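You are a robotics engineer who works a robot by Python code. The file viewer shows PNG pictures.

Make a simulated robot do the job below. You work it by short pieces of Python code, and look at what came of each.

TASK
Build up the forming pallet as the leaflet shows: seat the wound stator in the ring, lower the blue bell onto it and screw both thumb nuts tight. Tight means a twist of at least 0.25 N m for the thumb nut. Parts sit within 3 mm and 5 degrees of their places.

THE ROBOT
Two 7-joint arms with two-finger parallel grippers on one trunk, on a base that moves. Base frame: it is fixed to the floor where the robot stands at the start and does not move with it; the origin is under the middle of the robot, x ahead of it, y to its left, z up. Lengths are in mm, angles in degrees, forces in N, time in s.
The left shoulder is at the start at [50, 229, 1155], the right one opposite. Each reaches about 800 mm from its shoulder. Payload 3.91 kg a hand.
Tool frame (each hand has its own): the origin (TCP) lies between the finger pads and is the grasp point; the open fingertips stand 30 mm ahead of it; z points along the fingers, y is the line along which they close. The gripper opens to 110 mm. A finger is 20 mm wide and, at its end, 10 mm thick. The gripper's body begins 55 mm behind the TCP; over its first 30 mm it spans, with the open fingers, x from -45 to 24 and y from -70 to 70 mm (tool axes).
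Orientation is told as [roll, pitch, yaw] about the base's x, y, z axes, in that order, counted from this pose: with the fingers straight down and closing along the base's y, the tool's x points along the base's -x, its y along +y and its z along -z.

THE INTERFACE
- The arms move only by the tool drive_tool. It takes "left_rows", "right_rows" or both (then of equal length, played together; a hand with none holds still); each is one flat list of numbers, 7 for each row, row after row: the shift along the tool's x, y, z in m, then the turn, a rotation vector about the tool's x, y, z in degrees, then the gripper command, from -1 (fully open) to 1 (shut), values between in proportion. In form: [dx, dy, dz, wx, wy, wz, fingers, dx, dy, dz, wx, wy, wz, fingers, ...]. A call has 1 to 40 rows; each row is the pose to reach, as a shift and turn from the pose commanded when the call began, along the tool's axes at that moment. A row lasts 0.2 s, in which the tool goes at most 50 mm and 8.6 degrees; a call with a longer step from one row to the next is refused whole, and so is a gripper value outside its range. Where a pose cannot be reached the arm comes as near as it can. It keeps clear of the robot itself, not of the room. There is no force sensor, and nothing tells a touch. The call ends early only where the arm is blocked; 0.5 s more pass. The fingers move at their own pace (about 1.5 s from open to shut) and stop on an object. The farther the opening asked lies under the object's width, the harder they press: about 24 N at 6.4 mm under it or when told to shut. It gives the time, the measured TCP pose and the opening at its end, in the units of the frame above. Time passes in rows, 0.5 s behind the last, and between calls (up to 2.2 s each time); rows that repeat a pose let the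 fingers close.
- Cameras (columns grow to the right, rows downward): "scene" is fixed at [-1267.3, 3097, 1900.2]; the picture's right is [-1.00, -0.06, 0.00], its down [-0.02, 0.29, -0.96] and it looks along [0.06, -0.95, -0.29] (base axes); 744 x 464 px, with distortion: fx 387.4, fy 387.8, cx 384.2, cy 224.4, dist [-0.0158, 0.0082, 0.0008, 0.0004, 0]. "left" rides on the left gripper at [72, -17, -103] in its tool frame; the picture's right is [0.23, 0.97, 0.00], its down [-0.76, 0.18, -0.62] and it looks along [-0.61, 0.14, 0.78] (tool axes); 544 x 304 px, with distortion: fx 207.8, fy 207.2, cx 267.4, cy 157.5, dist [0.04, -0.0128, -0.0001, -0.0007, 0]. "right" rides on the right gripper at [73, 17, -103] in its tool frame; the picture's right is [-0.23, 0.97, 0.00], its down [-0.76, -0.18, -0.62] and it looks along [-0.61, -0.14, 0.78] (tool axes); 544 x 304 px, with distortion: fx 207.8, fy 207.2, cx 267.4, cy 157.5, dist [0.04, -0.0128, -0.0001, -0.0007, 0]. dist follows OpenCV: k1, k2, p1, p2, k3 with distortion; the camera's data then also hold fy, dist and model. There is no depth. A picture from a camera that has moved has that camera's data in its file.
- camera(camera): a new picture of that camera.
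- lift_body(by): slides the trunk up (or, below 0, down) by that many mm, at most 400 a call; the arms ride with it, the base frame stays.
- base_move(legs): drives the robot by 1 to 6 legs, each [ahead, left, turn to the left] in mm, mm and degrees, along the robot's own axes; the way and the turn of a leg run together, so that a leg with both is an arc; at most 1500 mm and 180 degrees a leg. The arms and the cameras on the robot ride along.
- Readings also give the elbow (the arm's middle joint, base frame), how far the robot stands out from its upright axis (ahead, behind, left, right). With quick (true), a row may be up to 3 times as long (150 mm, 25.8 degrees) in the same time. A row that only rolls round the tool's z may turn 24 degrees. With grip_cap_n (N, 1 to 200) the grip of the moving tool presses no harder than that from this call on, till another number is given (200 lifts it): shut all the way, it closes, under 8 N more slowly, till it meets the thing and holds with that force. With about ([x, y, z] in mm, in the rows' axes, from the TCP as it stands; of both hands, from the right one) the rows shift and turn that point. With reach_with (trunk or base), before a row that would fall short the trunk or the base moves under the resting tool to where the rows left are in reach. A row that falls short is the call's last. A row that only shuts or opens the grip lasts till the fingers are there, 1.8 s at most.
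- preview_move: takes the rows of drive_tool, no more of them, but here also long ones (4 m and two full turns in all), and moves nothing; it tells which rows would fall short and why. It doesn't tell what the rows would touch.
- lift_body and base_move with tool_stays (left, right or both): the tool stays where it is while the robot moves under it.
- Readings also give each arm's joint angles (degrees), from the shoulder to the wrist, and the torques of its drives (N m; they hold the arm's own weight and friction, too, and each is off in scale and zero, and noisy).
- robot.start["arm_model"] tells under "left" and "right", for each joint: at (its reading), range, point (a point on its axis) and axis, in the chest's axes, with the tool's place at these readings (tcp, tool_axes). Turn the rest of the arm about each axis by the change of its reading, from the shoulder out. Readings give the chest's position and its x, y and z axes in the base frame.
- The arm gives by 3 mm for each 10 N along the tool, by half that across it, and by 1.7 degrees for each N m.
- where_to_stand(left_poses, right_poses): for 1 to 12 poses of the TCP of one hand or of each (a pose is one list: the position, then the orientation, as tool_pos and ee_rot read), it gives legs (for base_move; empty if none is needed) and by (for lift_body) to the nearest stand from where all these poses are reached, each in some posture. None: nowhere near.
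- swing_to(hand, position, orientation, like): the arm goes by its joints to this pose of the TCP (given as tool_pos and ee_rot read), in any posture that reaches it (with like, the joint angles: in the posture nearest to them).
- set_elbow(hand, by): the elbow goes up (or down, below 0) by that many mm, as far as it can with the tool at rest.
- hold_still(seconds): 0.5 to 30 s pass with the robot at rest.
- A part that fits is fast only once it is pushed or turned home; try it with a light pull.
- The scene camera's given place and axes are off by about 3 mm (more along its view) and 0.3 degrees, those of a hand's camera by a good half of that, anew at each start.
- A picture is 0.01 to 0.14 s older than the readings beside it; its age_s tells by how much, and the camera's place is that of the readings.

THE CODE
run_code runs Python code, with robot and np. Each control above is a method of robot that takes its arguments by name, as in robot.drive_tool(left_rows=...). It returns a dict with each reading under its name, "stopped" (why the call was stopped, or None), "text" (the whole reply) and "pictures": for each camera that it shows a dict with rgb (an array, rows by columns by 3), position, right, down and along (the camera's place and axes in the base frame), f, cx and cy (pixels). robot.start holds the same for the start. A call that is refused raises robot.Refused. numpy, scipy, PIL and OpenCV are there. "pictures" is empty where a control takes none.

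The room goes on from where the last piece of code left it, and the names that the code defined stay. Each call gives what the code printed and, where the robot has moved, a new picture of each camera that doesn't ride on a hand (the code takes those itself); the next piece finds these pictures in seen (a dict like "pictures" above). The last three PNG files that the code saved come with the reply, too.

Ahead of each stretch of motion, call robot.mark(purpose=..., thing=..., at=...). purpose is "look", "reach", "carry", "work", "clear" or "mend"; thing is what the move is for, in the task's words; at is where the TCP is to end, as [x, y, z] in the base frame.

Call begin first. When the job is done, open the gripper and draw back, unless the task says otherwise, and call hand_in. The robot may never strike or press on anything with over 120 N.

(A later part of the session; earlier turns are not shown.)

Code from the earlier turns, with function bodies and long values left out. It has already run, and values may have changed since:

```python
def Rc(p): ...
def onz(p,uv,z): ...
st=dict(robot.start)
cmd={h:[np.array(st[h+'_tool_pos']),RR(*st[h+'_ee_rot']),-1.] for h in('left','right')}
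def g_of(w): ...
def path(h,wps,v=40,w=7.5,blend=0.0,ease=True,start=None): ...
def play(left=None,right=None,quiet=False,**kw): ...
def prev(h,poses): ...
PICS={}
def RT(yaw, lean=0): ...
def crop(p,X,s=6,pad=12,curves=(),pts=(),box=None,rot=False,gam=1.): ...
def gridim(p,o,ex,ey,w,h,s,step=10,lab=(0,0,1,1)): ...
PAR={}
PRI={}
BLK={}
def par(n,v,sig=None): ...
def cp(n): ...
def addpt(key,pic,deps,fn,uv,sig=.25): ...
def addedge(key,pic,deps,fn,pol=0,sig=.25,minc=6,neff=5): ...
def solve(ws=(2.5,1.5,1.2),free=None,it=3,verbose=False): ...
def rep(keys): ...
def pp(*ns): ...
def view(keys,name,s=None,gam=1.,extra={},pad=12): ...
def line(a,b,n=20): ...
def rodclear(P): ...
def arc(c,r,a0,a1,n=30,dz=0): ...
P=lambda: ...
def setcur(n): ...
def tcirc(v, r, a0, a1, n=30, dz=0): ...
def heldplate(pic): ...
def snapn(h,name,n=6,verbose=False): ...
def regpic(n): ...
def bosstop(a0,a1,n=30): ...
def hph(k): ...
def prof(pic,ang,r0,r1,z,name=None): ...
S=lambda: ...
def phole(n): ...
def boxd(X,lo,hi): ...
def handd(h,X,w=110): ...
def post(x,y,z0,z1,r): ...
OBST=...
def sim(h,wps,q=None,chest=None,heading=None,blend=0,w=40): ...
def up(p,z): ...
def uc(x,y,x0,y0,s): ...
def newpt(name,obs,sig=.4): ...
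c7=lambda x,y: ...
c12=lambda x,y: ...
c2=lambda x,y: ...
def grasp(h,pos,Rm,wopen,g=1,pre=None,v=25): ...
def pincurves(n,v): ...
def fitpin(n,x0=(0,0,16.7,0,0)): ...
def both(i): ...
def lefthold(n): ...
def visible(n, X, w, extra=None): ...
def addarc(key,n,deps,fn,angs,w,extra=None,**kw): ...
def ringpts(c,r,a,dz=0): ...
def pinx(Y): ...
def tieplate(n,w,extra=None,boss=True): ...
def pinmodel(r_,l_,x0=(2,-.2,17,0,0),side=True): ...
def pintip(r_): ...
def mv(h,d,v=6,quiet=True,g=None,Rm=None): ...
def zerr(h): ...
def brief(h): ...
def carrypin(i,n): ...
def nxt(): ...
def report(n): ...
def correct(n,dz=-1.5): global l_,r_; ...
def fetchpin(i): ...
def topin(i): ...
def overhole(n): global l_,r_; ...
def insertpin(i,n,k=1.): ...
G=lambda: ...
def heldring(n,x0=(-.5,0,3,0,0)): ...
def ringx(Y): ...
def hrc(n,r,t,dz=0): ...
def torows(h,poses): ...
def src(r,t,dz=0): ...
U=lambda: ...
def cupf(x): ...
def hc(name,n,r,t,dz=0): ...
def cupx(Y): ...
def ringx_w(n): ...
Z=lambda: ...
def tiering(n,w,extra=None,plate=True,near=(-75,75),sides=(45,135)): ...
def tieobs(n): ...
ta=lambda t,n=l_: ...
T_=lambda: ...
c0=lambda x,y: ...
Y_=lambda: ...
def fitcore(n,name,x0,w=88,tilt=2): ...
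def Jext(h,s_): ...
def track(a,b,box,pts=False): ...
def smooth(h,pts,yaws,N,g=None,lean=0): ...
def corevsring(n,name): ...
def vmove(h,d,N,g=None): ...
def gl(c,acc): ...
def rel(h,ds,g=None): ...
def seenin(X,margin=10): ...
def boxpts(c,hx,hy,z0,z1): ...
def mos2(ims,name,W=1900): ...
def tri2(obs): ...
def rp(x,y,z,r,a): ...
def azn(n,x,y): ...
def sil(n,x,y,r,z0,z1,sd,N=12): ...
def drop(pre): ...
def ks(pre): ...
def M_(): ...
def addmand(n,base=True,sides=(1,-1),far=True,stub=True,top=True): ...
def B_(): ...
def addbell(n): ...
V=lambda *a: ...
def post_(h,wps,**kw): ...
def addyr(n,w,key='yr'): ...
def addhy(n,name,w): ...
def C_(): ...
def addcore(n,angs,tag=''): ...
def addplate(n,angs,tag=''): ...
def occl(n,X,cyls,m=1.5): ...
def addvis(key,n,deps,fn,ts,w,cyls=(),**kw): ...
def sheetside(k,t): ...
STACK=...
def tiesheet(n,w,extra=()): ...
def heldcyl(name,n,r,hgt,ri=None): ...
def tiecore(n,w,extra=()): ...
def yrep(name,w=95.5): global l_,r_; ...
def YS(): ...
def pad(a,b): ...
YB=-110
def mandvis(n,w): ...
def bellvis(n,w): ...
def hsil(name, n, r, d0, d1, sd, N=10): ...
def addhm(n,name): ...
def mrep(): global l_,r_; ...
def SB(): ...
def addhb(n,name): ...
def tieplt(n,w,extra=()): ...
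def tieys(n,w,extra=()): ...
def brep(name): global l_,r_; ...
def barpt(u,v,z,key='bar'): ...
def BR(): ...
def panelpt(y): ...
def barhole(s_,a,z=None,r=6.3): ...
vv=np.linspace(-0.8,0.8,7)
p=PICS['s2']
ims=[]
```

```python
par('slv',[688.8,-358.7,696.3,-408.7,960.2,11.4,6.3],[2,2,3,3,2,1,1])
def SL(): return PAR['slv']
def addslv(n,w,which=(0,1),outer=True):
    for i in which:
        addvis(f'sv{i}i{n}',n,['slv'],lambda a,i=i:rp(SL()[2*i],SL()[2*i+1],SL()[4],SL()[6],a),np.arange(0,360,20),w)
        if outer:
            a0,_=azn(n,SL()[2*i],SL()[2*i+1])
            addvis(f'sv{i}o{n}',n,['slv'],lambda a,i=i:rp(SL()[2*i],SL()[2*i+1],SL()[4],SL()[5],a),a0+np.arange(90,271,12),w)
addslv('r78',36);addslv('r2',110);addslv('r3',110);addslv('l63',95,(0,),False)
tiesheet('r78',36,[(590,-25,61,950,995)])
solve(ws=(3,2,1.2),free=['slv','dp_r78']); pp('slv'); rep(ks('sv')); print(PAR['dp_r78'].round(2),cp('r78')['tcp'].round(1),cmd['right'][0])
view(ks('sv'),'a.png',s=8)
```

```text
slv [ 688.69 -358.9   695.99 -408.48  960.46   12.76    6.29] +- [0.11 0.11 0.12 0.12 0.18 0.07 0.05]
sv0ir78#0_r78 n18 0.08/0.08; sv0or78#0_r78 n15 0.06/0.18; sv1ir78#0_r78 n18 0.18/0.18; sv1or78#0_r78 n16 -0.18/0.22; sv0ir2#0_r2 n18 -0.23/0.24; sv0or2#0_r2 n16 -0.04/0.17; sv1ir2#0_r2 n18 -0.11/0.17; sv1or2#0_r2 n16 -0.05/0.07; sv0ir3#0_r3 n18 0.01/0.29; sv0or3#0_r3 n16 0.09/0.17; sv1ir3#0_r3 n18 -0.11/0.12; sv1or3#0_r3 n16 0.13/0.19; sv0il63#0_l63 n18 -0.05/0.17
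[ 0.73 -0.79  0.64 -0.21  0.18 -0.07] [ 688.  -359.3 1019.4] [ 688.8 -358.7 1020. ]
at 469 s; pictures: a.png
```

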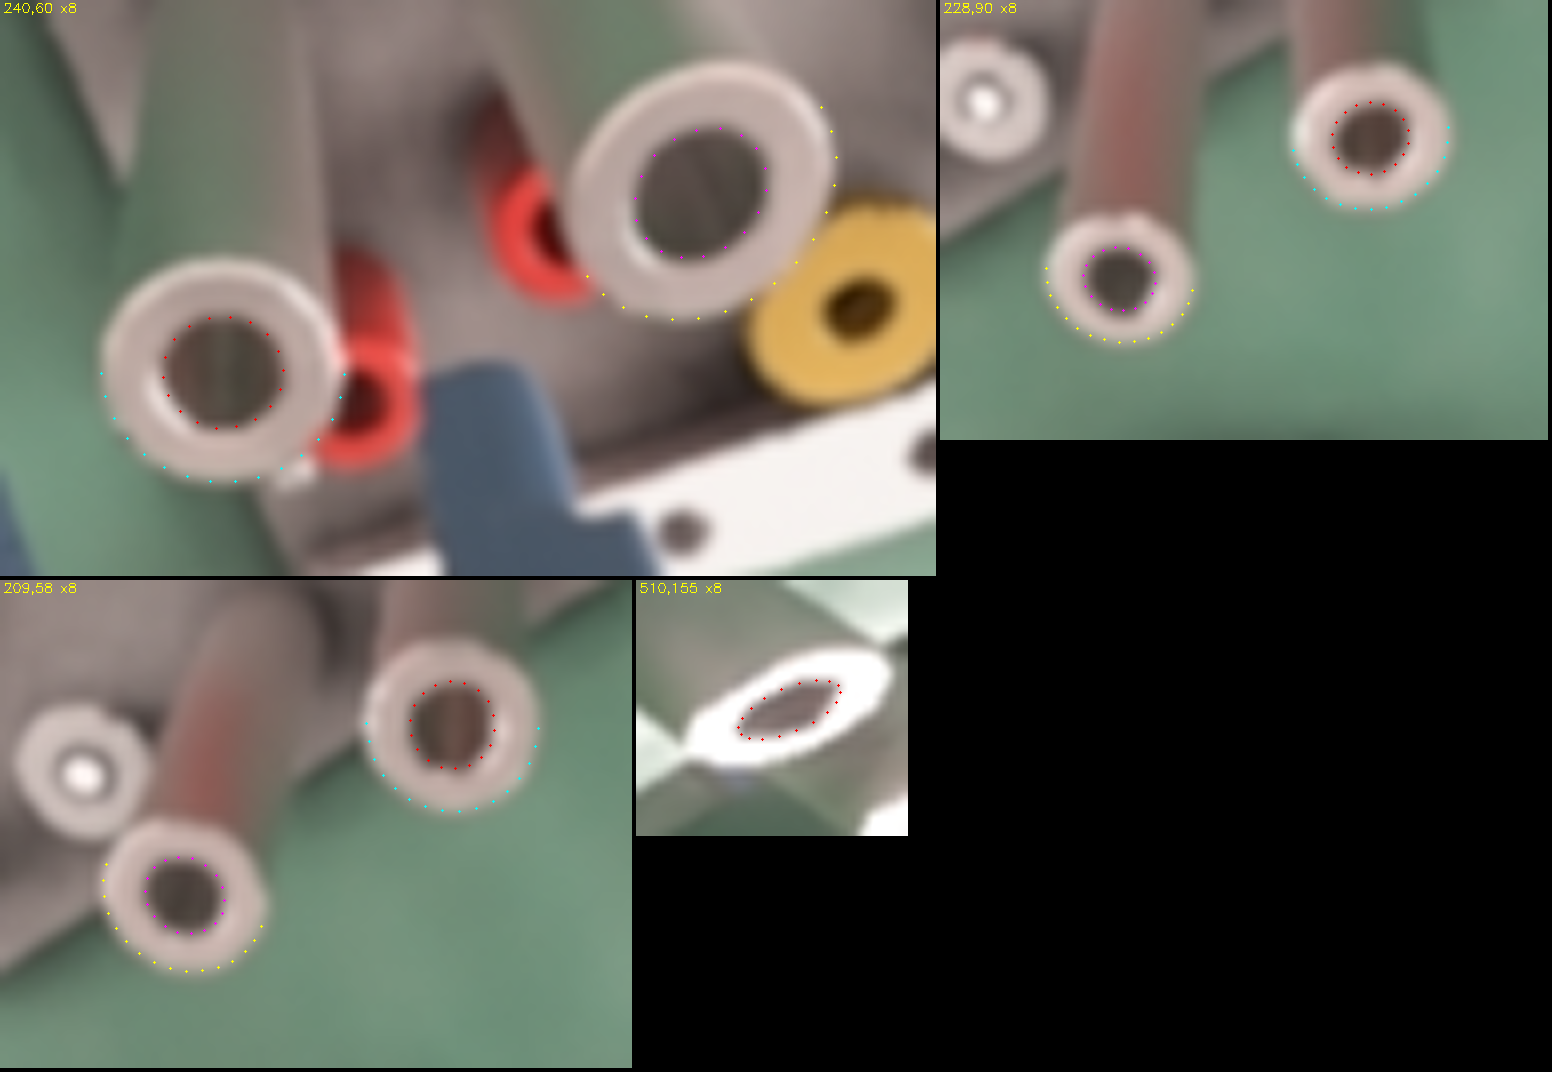

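```python
robot.mark(purpose='clear',thing='blue bell',at=[670,280,1085])
rowsL=rel('left',[(0.3,-0.2,3.5,1),(0.5,-0.3,6,g_of(54)),(0.5,-0.3,6.5,g_of(54)),(0.5,-0.3,8,g_of(54)),(0.5,-0.3,20,g_of(56))])
rowsL+=path('left',[(V(590,-25,1105),RT(YB,0),g_of(60)),(V(640,130,1110),RT(YB,15),g_of(90)),(V(670,280,1085),RT(YB,42),-1)],v=36,w=6,blend=30,start=rowsL[-1])
print(len(rowsL)); prev('left',rowsL); _=sim('left',[(q[0],q[1],None) for q in rowsL])
play(left=rowsL)
robot.mark(purpose='reach',thing='long sleeve',at=[689,-359,976])
play(right=rel('right',[(0.2,0.1,-6,g_of(38)),(0.4,0.2,-18,g_of(38)),(0.4,0.2,-30,g_of(38)),(0.4,0.2,-39,g_of(36)),(0.4,0.2,-43,g_of(32))]+[(0.4,0.2,-43,1)]*4))
r_,l_=nxt()
mos2([crop(cp(l_),None,s=3,box=(0,0,544,230)),crop(cp(r_),None,s=3,box=(0,0,544,230))],'a.png')
```

```text
17
every row is in reach
[ 670.  280. 1085.] [   0.  -42. -110.] q [ 92.  69. -90.  95. 133. -90. -88.] err 0 elbow [ 427.  489. 1218.] hand {'rodL': 22, 'rodR': 53} arm {}
t 473.1 stopped None
left [670.2, 279.1, 1084.6] [0.3, -42.0, -109.9] w 107.5 err [ 0.2 -0.9 -0.4] q [92.4, 69.6, -90.7, 96.0, 133.0, -89.8, -87.9] tq [8.61, -0.46, 6.38, -0.6, 0.57, 0.05, 0.05] elbow [423.2, 491.0, 1215.2]
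t 475.5 stopped None
right [687.1, -358.8, 976.5] [-0.2, -0.4, 179.7] w 24.5 err [-2.1 -0.3 -0.5] q [113.7, 78.4, -125.1, 119.3, -91.2, 77.5, 44.8] tq [8.97, -2.88, 5.52, -0.37, 0.0, -0.07, -0.09] elbow [466.4, -552.6, 1232.9]
[ 687.1 -358.7  977.4] [ -0.27  -0.35 179.79]
at 476 s; pictures: scene, a.png
```

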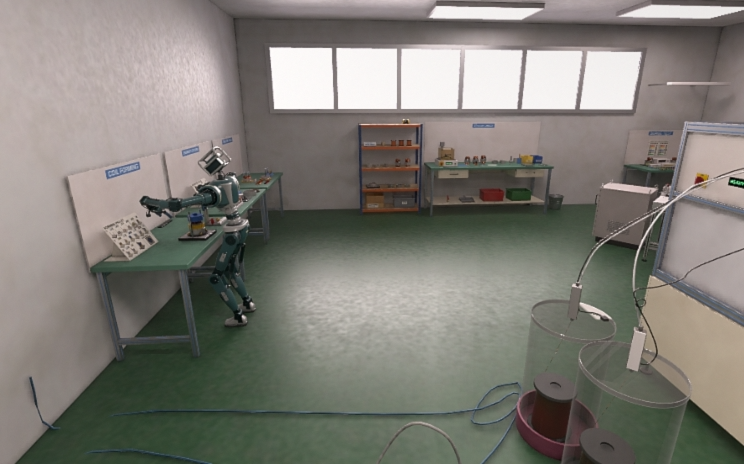

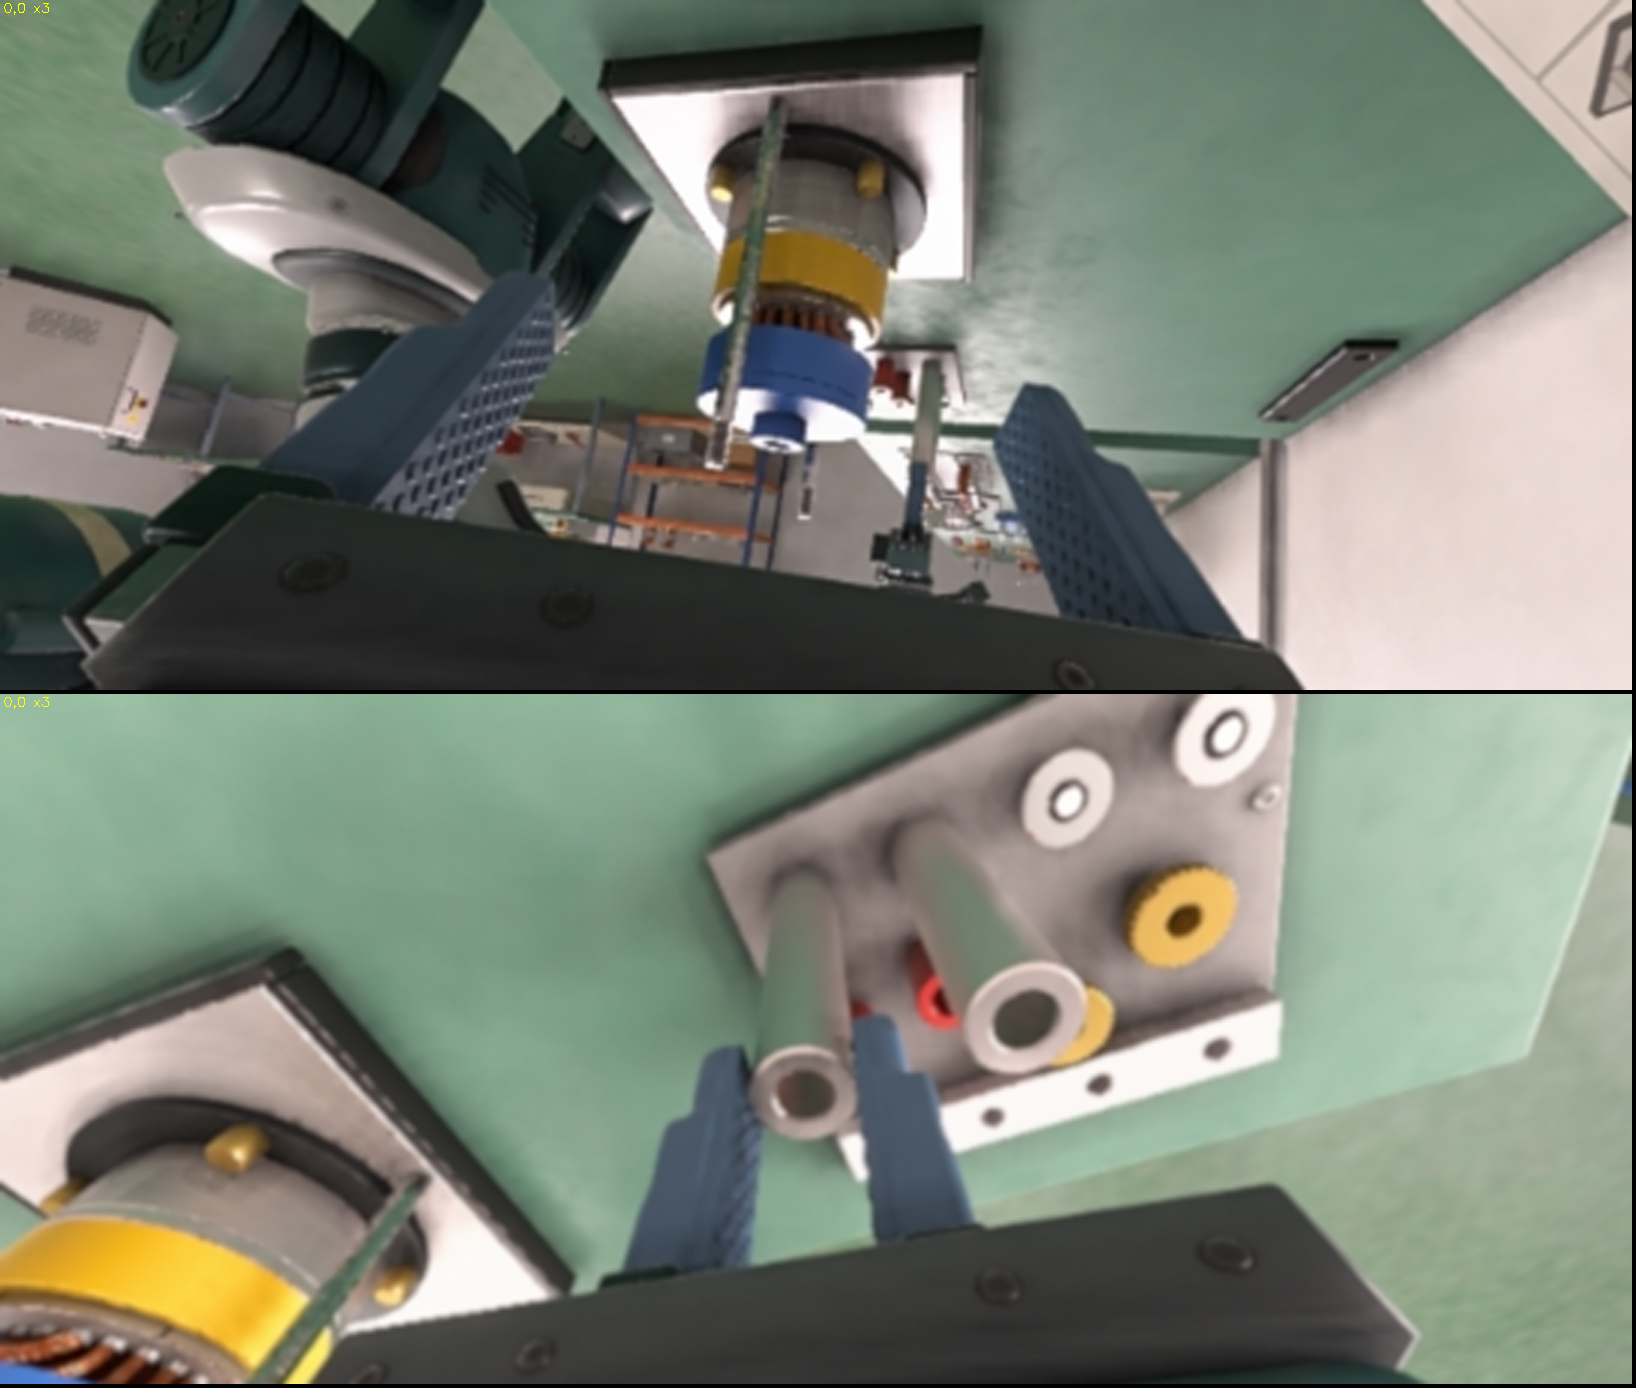

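```python
par('rod',[581.8,73.5,598.8,-124.5,1050.5,5.6,1030],[2,2,2,2,2,1,3])
def RD(): return PAR['rod']
def rodxy(i): return RD()[2*i],RD()[2*i+1]
STACK[5:]=[(590,-25.3,61,951,994.5),(590,-25.3,21,994,1014),(581.7,73,5,822,1050),(598.4,-124.3,5,822,1050)]
tiesheet('l79',110); tiesheet('r79',25); tieplt('l79',110)
solve(ws=(3,2,1.2),free=['dp_l79','dp_r79'])
def addrod(n,i,sides=(1,-1),top=True,z0=None):
    a0,_=azn(n,*rodxy(i))
    for sd in sides: addedge(f'rd{i}s{sd}_{n}',n,['rod'],lambda sd=sd:sil(n,*rodxy(i),RD()[5],(z0 or RD()[6]+2),RD()[4]-2,sd,8),neff=3)
    if top: addedge(f'rd{i}t_{n}',n,['rod'],lambda:rp(*rodxy(i),RD()[4]-0.3,RD()[5]-0.3,a0+180+np.arange(-60,61,20)),neff=3)
drop('rd')
for n,i in [('r70',0),('r70',1),('r71',0),('r63',0),('r63',1),('r59',0),('r59',1),('r78',1),('l79',0),('l79',1)]: addrod(n,i)
solve(ws=(3,2,1.2),free=['rod']); pp('rod'); rep(ks('rd'))
ims=[]
for n,i in [('r70',0),('r70',1),('r71',0),('r63',0),('r63',1),('r78',1),('l79',0),('l79',1)]:
    x,y=rodxy(i); cv_=[rp(x,y,RD()[4],RD()[5],np.arange(0,360,20)),rp(x,y,RD()[6],RD()[5],np.arange(0,360,20))]
    ims.append(crop(cp(n),np.vstack(cv_),s=10,pad=6,curves=cv_))
mos2(ims,'a.png')
print(np.hypot(RD()[0]-RD()[2],RD()[1]-RD()[3]),np.degrees(np.arctan2(RD()[2]-RD()[0],RD()[1]-RD()[3])))
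```

```text
rod [ 581.56   75.01  598.39 -124.49 1051.66    5.41 1030.02] +- [0.09 0.13 0.07 0.08 0.09 0.04 3.  ]
rd0s1_r70 n7 0.44/0.56; rd0s-1_r70 n7 -0.35/0.48; rd0t_r70 n7 0.10/0.16; rd1s1_r70 n7 0.20/0.20; rd1s-1_r70 n3 -0.18/0.18; rd1t_r70 n7 0.18/0.18; rd0s1_r71 n6 0.13/0.19; rd0s-1_r71 n7 -0.47/0.47; rd0t_r71 n7 0.10/0.24; rd0s1_r63 n8 -0.28/0.28; rd0s-1_r63 n8 0.82/0.82; rd0t_r63 n7 0.27/0.27; rd1s1_r63 n8 -0.12/0.18; rd1s-1_r63 n7 0.52/0.52; rd1t_r63 n3 -0.06/0.57; rd0s1_r59 n8 -0.28/0.28; rd0s-1_r59 n8 0.64/0.64; rd0t_r59 n7 0.02/0.11; rd1s1_r59 n8 -0.12/0.25; rd1s-1_r59 n5 0.77/0.77; rd1t_r59 n3 -0.30/0.45; rd1s1_r78 n8 -0.18/0.18; rd1s-1_r78 n7 -0.33/0.33; rd1t_r78 n5 -0.32/0.50; rd0s1_l79 n7 -0.58/0.58; rd0s-1_l79 n8 0.17/0.19; rd0t_l79 n2 -0.30/0.30; rd1s1_l79 n1 -0.46/0.46; rd1s-1_l79 n7 0.07/0.07; rd1t_l79 n5 -0.73/0.73
200.20997493369066 4.821352940983141
at 476 s; pictures: a.png
```

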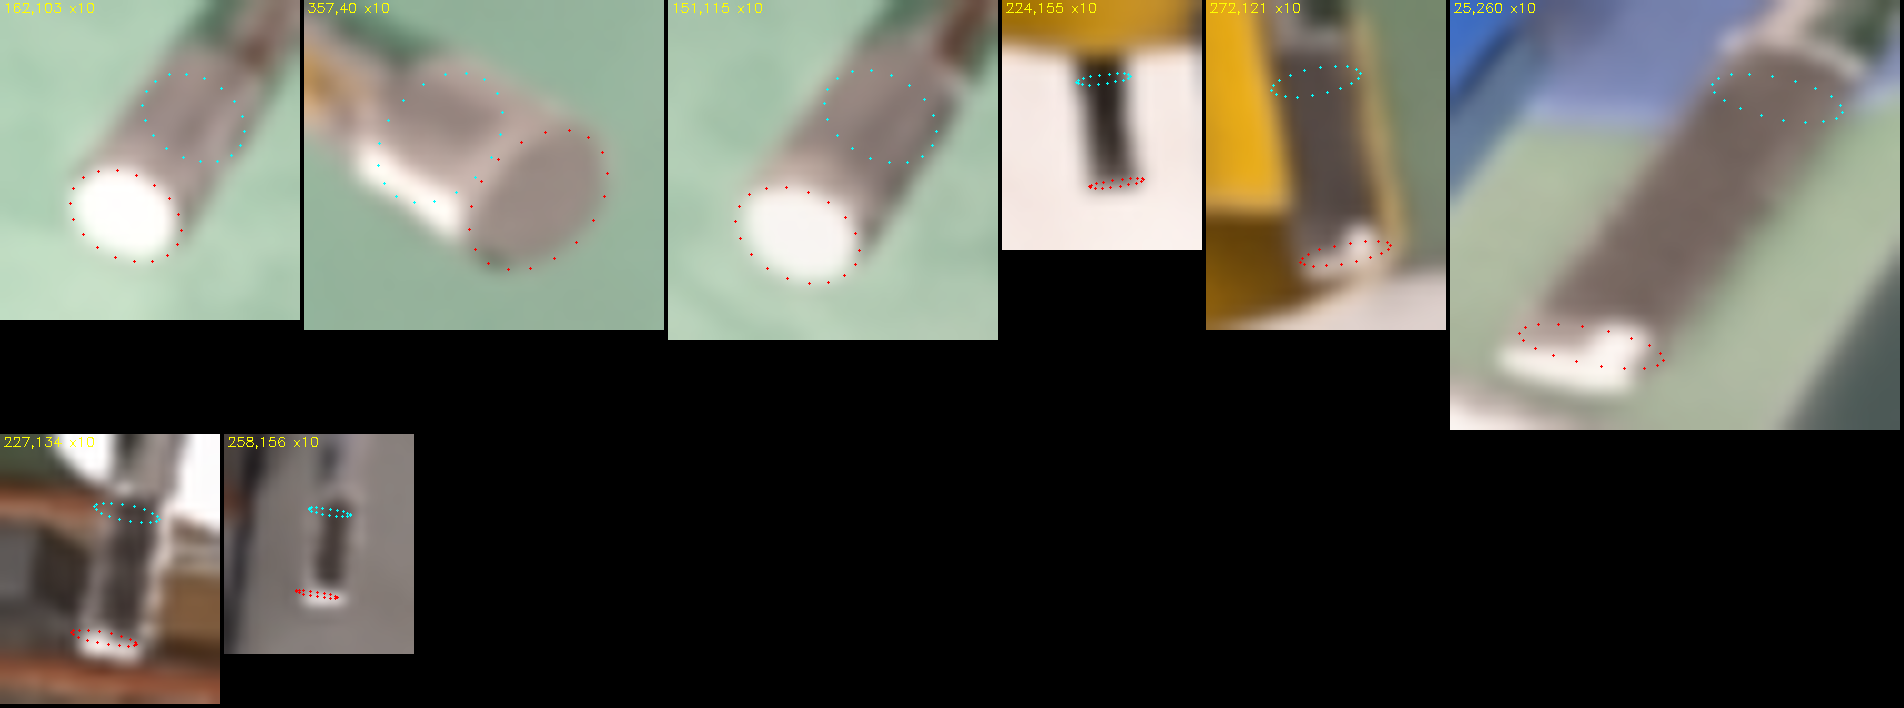

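```python
PAR['rod'][:]=[582.3,74.2,599.1,-123.9,1053.2,5.4,1027]
PRI['rod']=(PAR['rod'].copy(),PRI['rod'][1]) if isinstance(PRI['rod'],tuple) else PRI['rod']
drop('rd')
for n,i in [('r70',0),('r70',1),('r71',0),('r63',0),('r59',0),('r59',1),('r78',1),('l79',0),('l79',1)]: addrod(n,i)
for n,i in [('r70',0),('r70',1),('r71',0)]:
    a0,_=azn(n,*rodxy(i)); addedge(f'rd{i}n_{n}',n,['rod'],lambda a0=a0,i=i:rp(*rodxy(i),RD()[4],RD()[5]-0.5,a0+np.arange(-60,61,20)),neff=3)
solve(ws=(1.8,1.2,1.0),free=['rod','dp_r70','dp_r71','dp_r63','dp_r59','dp_l79','dp_r78']); pp('rod'); rep(ks('rd'))
ims=[]
for n,i in [('r70',0),('r70',1),('r71',0),('r59',0),('r59',1),('r78',1),('l79',0),('l79',1)]:
    x,y=rodxy(i); cv_=[rp(x,y,RD()[4],RD()[5],np.arange(0,360,20)),rp(x,y,RD()[6],RD()[5],np.arange(0,360,20))]
    ims.append(crop(cp(n),np.vstack(cv_),s=10,pad=6,curves=cv_))
mos2(ims,'a.png')
print(np.hypot(RD()[0]-RD()[2],RD()[1]-RD()[3]),np.degrees(np.arctan2(RD()[2]-RD()[0],RD()[1]-RD()[3])))
for n in('r70','r71','r63','l79'): print(n,PAR['dp_'+n].round(2))
```

```text
rod [ 582.16   73.65  598.3  -124.07 1053.46    5.44 1027.  ] +- [0.17 0.21 0.18 0.18 0.14 0.04 3.  ]
rd0s1_r70 n7 0.23/0.23; rd0s-1_r70 n7 -0.50/0.50; rd0t_r70 n7 0.23/0.23; rd1s1_r70 n7 0.17/0.17; rd1s-1_r70 n3 -0.16/0.16; rd1t_r70 n7 -0.24/0.24; rd0s1_r71 n7 0.23/0.35; rd0s-1_r71 n7 -0.12/0.12; rd0t_r71 n7 0.13/0.13; rd0s1_r63 n8 -0.36/0.36; rd0s-1_r63 n8 0.65/0.65; rd0t_r63 n7 -0.37/0.37; rd0s1_r59 n8 -0.37/0.37; rd0s-1_r59 n8 0.65/0.65; rd0t_r59 n7 -0.49/0.49; rd1s1_r59 n8 -0.43/0.44; rd1s-1_r59 n5 0.28/0.28; rd1t_r59 n4 -0.10/0.12; rd1s1_r78 n7 -0.26/0.26; rd1s-1_r78 n6 0.34/0.50; rd1t_r78 n7 0.16/0.16; rd0s1_l79 n5 -0.03/0.09; rd0s-1_l79 n8 0.67/0.67; rd0t_l79 n7 0.15/0.15; rd1s1_l79 n2 -0.56/0.56; rd1s-1_l79 n8 0.02/0.02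; rd1t_l79 n7 0.27/0.27; rd0n_r70 n7 0.11/0.12; rd1n_r70 n4 -0.11/0.11; rd0n_r71 n7 0.23/0.23
198.37886589369793 4.665813872163014
r70 [ 0.02 -0.05 -1.39 -0.07 -0.03 -0.02]
r71 [-0.37 -0.02 -2.37 -0.16  0.02  0.01]
r63 [ 0.23 -0.83  0.25 -0.04  0.09 -0.08]
l79 [ 1.17 -1.06 -0.86  0.11  0.06  0.02]
at 476 s; pictures: a.png
```

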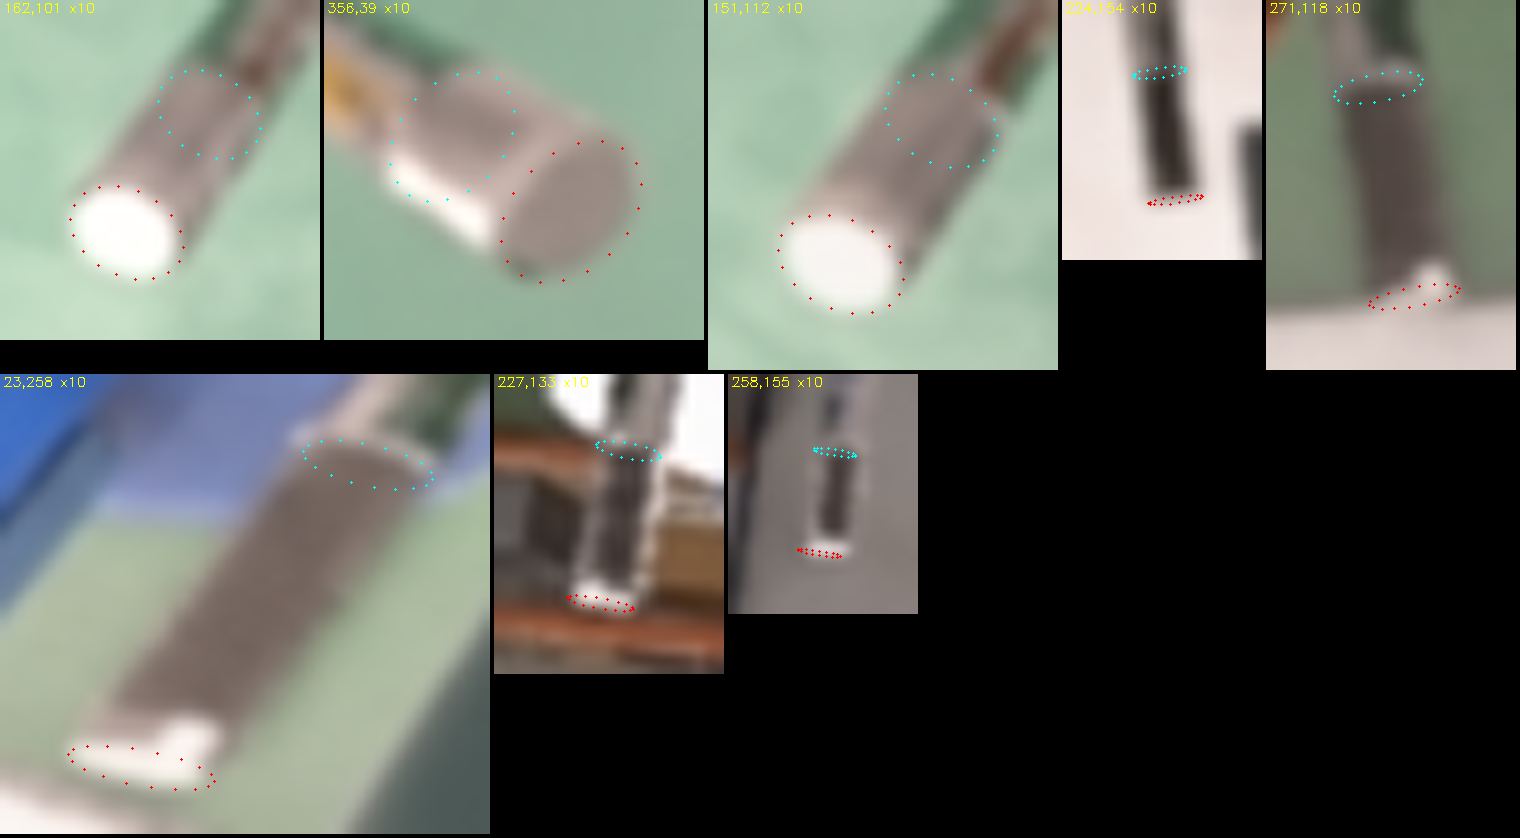

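```python
OBST['rodL']=(line(V(582.2,73.7,823),V(582.2,73.7,1053.5),37),5.5);OBST['rodR']=(line(V(598.3,-124.1,823),V(598.3,-124.1,1053.5),37),5.5)
OBST.pop('slv1',None);OBST.pop('slv2',None)
robot.mark(purpose='carry',thing='long sleeve',at=[582,74,1002])
pr=cmd['right'][0].copy();RRt=RT(-180,0)
rowsR=rel('right',[(0,0,4),(0,0,14),(0,0,32)])
rowsR+=path('right',[(V(pr[0],pr[1],1070),RRt,1),(V(665,-190,1245),RRt,1),(V(582.2,73.7,1245),RRt,1),(V(582.2,73.7,1230),RRt,1)],v=34,blend=30,start=rowsR[-1])
print(len(rowsR),[(int(np.hypot(q[0][0]-598,q[0][1]+124)),int(q[0][2]-165-1053.5)) for q in rowsR[8:]])
prev('right',rowsR);_=sim('right',[(q[0],q[1],None) for q in rowsR])
```

```text
22 [(170, -61), (148, -37), (127, -14), (107, 9), (84, 23), (59, 26), (44, 26), (51, 26), (73, 26), (102, 26), (133, 26), (164, 26), (192, 22), (198, 11)]
every row is in reach
[ 582.   74. 1230.] [   0.    0. -180.] q [137.   1. -96.  93. -44.  84.  92.] err 0 elbow [ 577. -226. 1435.] hand {} arm {}
at 476 s; pictures: scene
```

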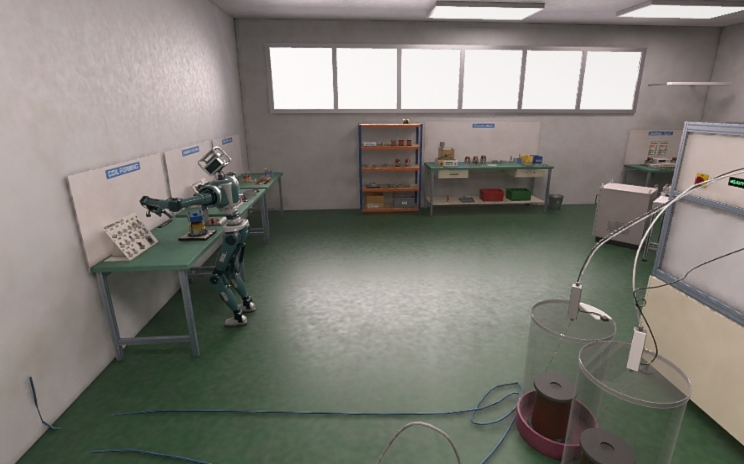

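```python
play(right=rowsR)
r_,l_=nxt()
def rodcrop(i,zs=(1030,1090),sL=12,sR=10,curvesL=(),curvesR=(),name='a.png'):
    x,y=rodxy(i); B=boxpts((x,y),18,18,*zs)
    cv_=[rp(x,y,RD()[4],RD()[5],np.arange(0,360,20))]
    mos2([crop(cp(l_),B,s=sL,pad=4,curves=cv_+list(curvesL),rot=True),crop(cp(r_),boxpts((x,y),22,22,zs[0],zs[1]+60),s=sR,pad=4,curves=cv_+list(curvesR))],name)
rodcrop(0)
mos2([crop(cp(r_),None,s=3,box=(0,0,544,230))],'b.png')
```

```text
t 480.3 stopped None
right [584.5, 73.0, 1230.3] [-0.3, -0.4, 179.6] w 24.6 err [ 2.3 -0.7  0.3] q [135.7, 1.4, -95.7, 93.0, -44.0, 84.7, 92.3] tq [12.0, 4.75, 5.18, -6.28, 0.04, -0.07, -0.13] elbow [580.8, -229.9, 1434.2]
[ 584.    73.3 1230.3] [ -0.34  -0.33 179.73]
at 480 s; pictures: scene, a.png, b.png
```

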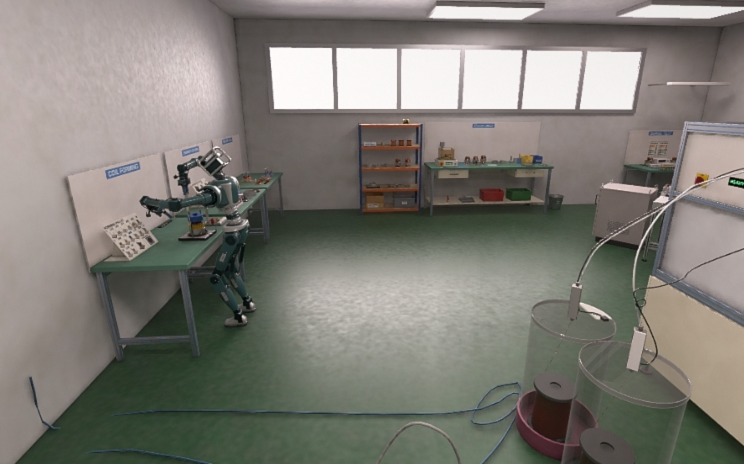

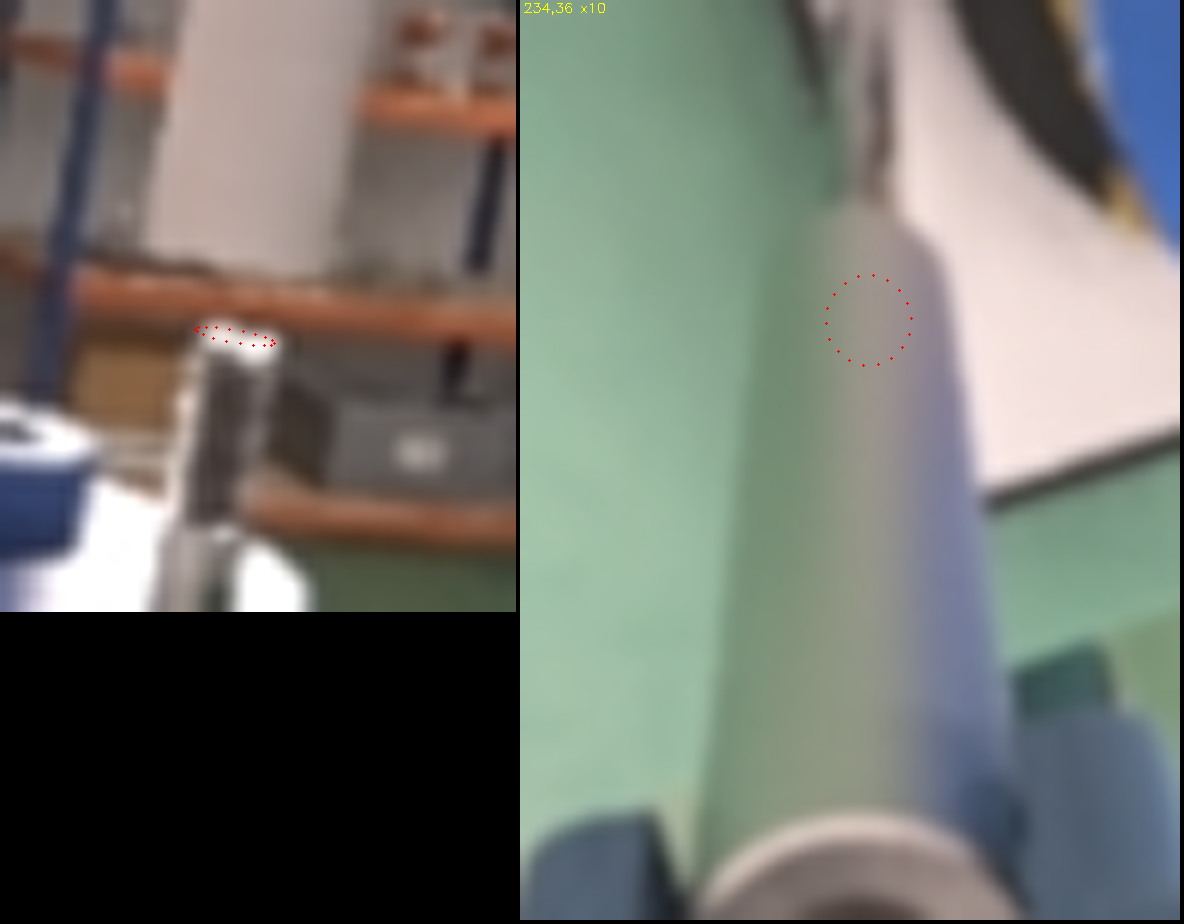

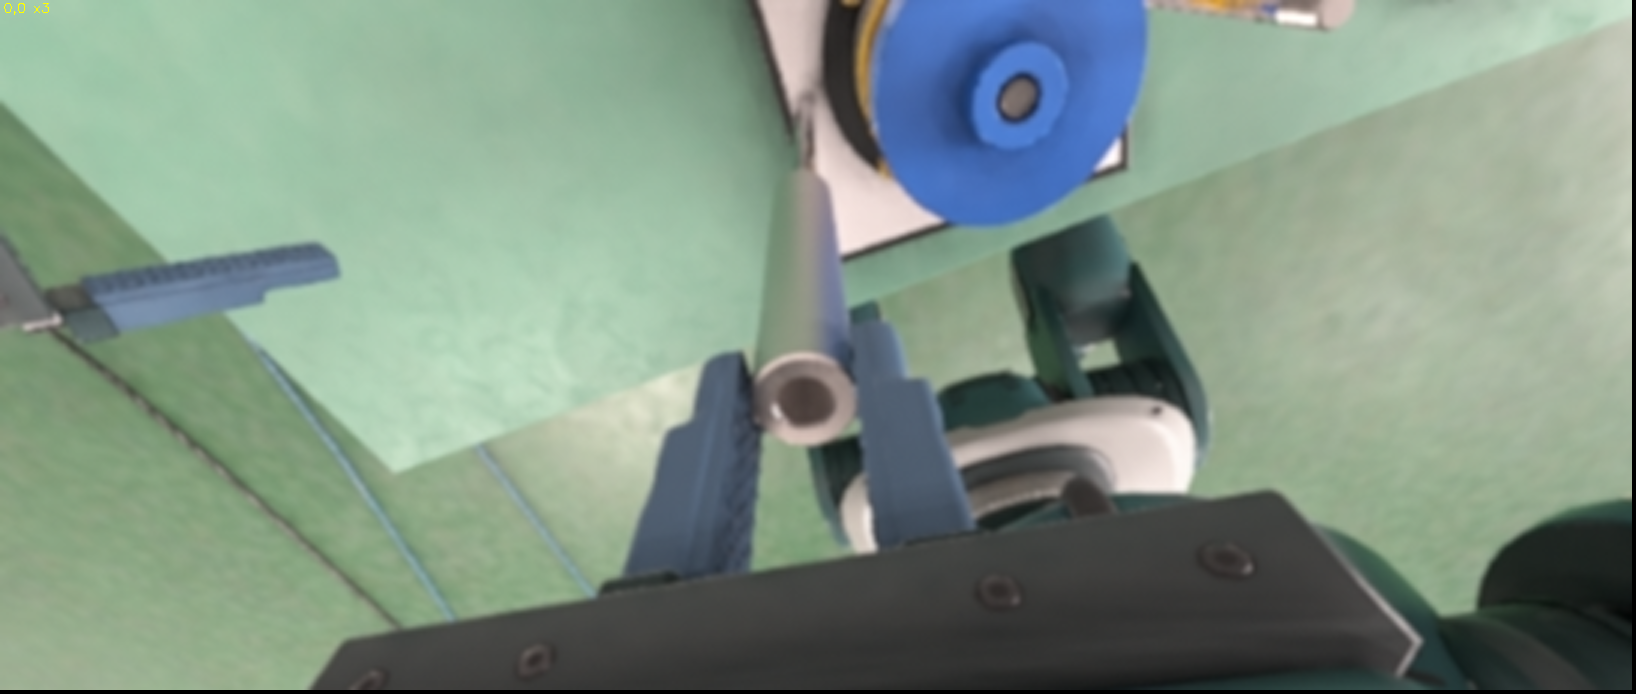

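```python
def hsil2(name,nr,n,r,d0,d1,sd,N=10):
    c0_=hc(name,nr,0,np.array([0.]),d0)[0];c1_=hc(name,nr,0,np.array([0.]),d1)[0];ax=(c1_-c0_)/np.linalg.norm(c1_-c0_)
    o=np.array(cp(n)['position'],float)-c0_; o=o-ax*(o@ax); D=np.linalg.norm(o); e=o/D; f_=np.cross(ax,e)
    t=np.arccos(min(1,r/D)); off=r*(np.cos(t)*e+sd*np.sin(t)*f_)
    return c0_+off+np.linspace(0,1,N)[:,None]*(c1_-c0_)
par('bs',[590,-25.3,994.3,1014.2],[1.5,1.5,1.5,1.5])
def BS(): return PAR['bs']
def tiebell(n,w,extra=()):
    a0,_=azn(n,*BS()[:2])
    addvis(f'bh{n}',n,['bs'],lambda a:rp(BS()[0],BS()[1],BS()[3],9.45,a),np.arange(0,360,15),w,extra)
    addvis(f'bo{n}',n,['bs'],lambda a:rp(BS()[0],BS()[1],BS()[2],60.9,a),a0+np.arange(70,291,5),w,list(extra)+[(590,-25.3,21,996,1014)]+STACK[-2:])
par('rr',[4.7],[0.5])
def tierods(n,which=(0,1),thread=True,plain=None):
    for i in which:
        if thread:
            for sd in(1,-1): addedge(f'rq{i}s{sd}_{n}',n,['rod'],lambda sd=sd,i=i:sil(n,*rodxy(i),RD()[5],RD()[6]+3,RD()[4]-3,sd,8),neff=3)
        if plain:
            for sd in(1,-1): addedge(f'rq{i}p{sd}_{n}',n,['rod','rr'],lambda sd=sd,i=i:sil(n,*rodxy(i),PAR['rr'][0],plain[0],plain[1],sd,8),neff=3)
def slvfit(name,i,x0,Ls,R=12.7,ri=6.4,w=25,side=True,show_=True):
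    nr,nl=r_,l_
    par(name,x0,[2,2,2,1.5,1.5]); drop(name+'_')
    addedge(f'{name}_i_{nr}',nr,[name],lambda:hc(name,nr,ri,np.arange(0,360,20.)))
    addedge(f'{name}_o_{nr}',nr,[name],lambda:hc(name,nr,R,np.arange(125,215,10.)),neff=3)
    for sd in(1,-1): addedge(f'{name}_s{sd}_{nr}',nr,[name],lambda sd=sd:hsil2(name,nr,nr,R,min(30,Ls*0.55),Ls-3,sd,12))
    addedge(f'{name}_b_{nr}',nr,[name],lambda:hc(name,nr,R,np.arange(-62,90,12.),Ls),neff=3)
    solve(ws=(3,2,1.2),free=[name])
    e_=[heldcyl(name,nr,R,Ls)]
    tiesheet(nr,w,e_); tiebell(nr,w,e_); tiesheet(nl,110,e_)
    tierods(nl,(i,))
    solve(ws=(3,1.5),free=['dp_'+nr,'dp_'+nl])
    b1=hc(name,nr,0,np.array([0.]),Ls)[0]
    if side:
        for sd in(1,-1): addedge(f'{name}_L{sd}_{nl}',nl,[name,'dp_'+nr],lambda sd=sd:hsil2(name,nr,nl,R,Ls-min(28,Ls-20),Ls-2,sd,8))
        solve(ws=(2,1.2),free=[name,'dp_'+nr,'dp_'+nl])
    pp(name); rep(ks(name+'_')+ks('rq')[-2:])
    t_,b_=hc(name,nr,0,np.array([0.]))[0],hc(name,nr,0,np.array([0.]),Ls)[0]
    print('top',t_.round(1),'foot',b_.round(1),'off',(b_[:2]-rodxy(i)).round(1),'(own cam only',(b1[:2]-rodxy(i)).round(1),') gap',round(b_[2]-RD()[4],1),'cmd',cmd['right'][0].round(1),'dp',PAR['dp_'+nr].round(2))
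    if show_:
        cv_=[hc(name,nr,R,np.arange(0,360,15.),Ls)]+[hsil2(name,nr,nl,R,Ls-28,Ls,sd,8) for sd in(1,-1)]
        rodcrop(i,curvesL=cv_,curvesR=[hc(name,nr,R,np.arange(0,360,15.),Ls)]+[hsil2(name,nr,nr,R,0,Ls,sd,20) for sd in(1,-1)])
    return b_
tiebell('l79',110); tiebell('r80',25,[(584,73,13,1065,1214)]); tiesheet('r80',25,[(584,73,13,1065,1214)])
addedge('rq1t_r80','r80',['rod'],lambda:rp(*rodxy(1),RD()[4]-0.3,RD()[5]-0.3,azn('r80',*rodxy(1))[0]+180+np.arange(-60,61,20)),neff=3)
solve(ws=(3,2,1.2),free=['bs','dp_r80']); pp('bs')
slvfit('hv',0,[0,0,16.5,0,0],148.5)
```

```text
bs [ 591.09  -25.46  993.83 1010.56] +- [0.22 0.3  0.27 0.29]
hv [ 0.17  0.29 17.32  0.25  1.09] +- [0.44 0.14 0.65 0.09 0.16]
hv_i_r80 n17 -0.29/0.29; hv_o_r80 n6 0.08/0.20; hv_s1_r80 n11 -0.44/0.44; hv_s-1_r80 n12 0.32/0.32; hv_b_r80 n8 0.19/0.21; hv_L1_l80 n8 -0.03/0.09; hv_L-1_l80 n8 0.15/0.15; rq0s1_l80 n5 0.13/0.13; rq0s-1_l80 n8 0.81/0.87
top [ 584.3   73.  1213.1] foot [ 585.8   74.2 1064.6] off [3.7 0.6] (own cam only [2.7 0.7] ) gap 11.1 cmd [ 582.2   73.7 1230. ] dp [ 0.79 -0.47  0.05 -0.15  0.24 -0.21]
at 480 s; pictures: a.png
```

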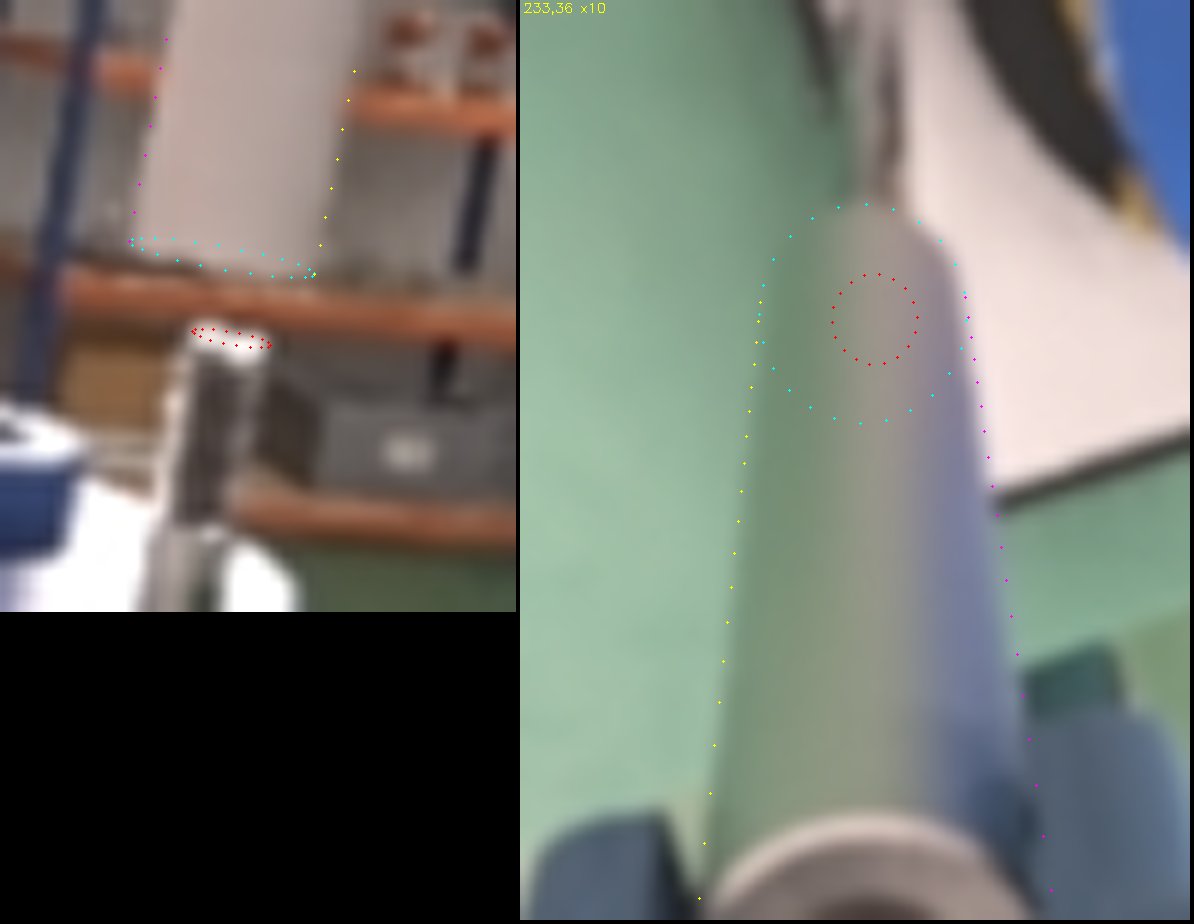

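```python
drop('bh'); PAR['bs'][3]=1013.7
def tiebell(n,w,extra=()):
    a0,_=azn(n,*BS()[:2])
    addvis(f'bo{n}',n,['bs'],lambda a:rp(BS()[0],BS()[1],BS()[2],60.9,a),a0+np.arange(70,291,5),w,list(extra)+[(590,-25.3,21,996,1014)]+STACK[-2:])
play(right=rel('right',[(-1.8,-0.4,-1.5),(-2.9,-0.6,-4),(-2.9,-0.6,-6)]))
r_,l_=nxt(); slvfit('hv2',0,PAR['hv'].copy(),148.5)
```

```text
t 481.4 stopped None
right [579.0, 72.1, 1225.5] [-0.2, -0.4, 179.8] w 24.6 err [-0.3 -1.   1.5] q [135.6, 1.8, -95.8, 94.5, -44.2, 83.7, 93.0] tq [11.72, 4.04, 5.07, -6.61, 0.01, -0.11, -0.1] elbow [579.6, -227.9, 1433.0]
[ 579.3   72.  1225.9] [ -0.24  -0.33 179.81]
hv2 [-1.000e-02  3.400e-01  1.745e+01  3.000e-01  1.270e+00] +- [0.46 0.14 0.67 0.09 0.18]
hv2_i_r81 n17 -0.35/0.35; hv2_o_r81 n6 0.07/0.17; hv2_s1_r81 n11 -0.50/0.50; hv2_s-1_r81 n12 0.38/0.38; hv2_b_r81 n8 0.23/0.30; hv2_L1_l81 n8 -0.04/0.08; hv2_L-1_l81 n8 0.21/0.21; rq0s1_l81 n5 0.00/0.13; rq0s-1_l81 n8 0.87/0.87
top [ 579.9   70.9 1209. ] foot [ 582.3   72.1 1060.5] off [ 0.1 -1.6] (own cam only [-1.1 -1.5] ) gap 7.0 cmd [ 579.3   73.1 1224. ] dp [ 0.35 -0.75  0.21 -0.14  0.1  -0.06]
at 481 s; pictures: scene, a.png
```

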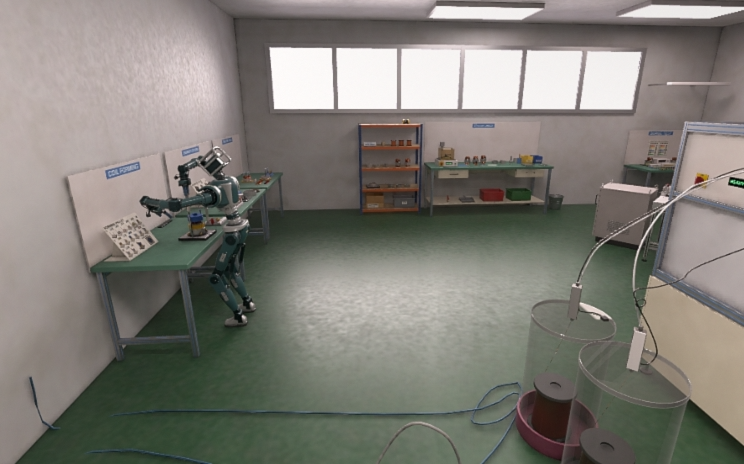

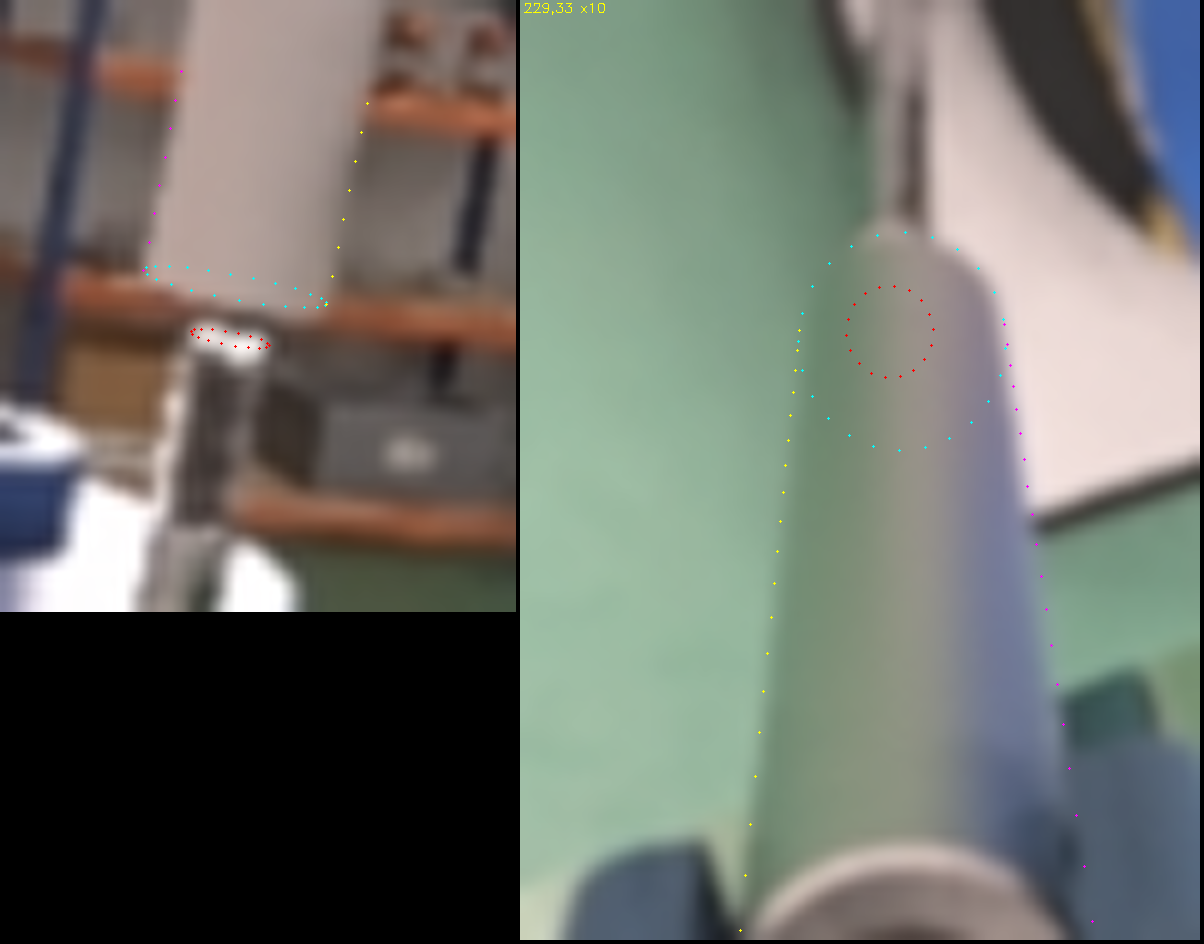

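```python
n=r_
B=np.vstack([boxpts(rodxy(0),14,14,822,1075)])
cv_=[sil(n,*rodxy(0),4.7,825,1027,sd,25) for sd in(1,-1)]+[hc('hv2',n,12.7,np.arange(0,360,15.),148.5)]
ims=[crop(cp(n),B,s=14,pad=4,curves=cv_)]
n='r80'
cv_=[sil(n,*rodxy(0),4.7,825,1027,sd,25) for sd in(1,-1)]+[hc('hv',n,12.7,np.arange(0,360,15.),148.5)]
ims.append(crop(cp(n),B,s=14,pad=4,curves=cv_))
n='r70'
cv_=[sil(n,*rodxy(0),4.7,825,1027,sd,25) for sd in(1,-1)]
ims.append(crop(cp(n),B,s=10,pad=4,curves=cv_))
mos2(ims,'a.png')
rep([k for k in BLK if k.endswith('_r81')])
```

```text
scaled 0.9716796875
hv2_i_r81 n17 -0.35/0.35; hv2_o_r81 n6 0.07/0.17; hv2_s1_r81 n11 -0.50/0.50; hv2_s-1_r81 n12 0.38/0.38; hv2_b_r81 n8 0.23/0.30; sh1r81#0_r81 n13 -0.02/0.04; sh2r81#0_r81 n17 -0.01/0.11; bor81#0_r81 n29 -0.08/0.12
at 481 s; pictures: a.png
```

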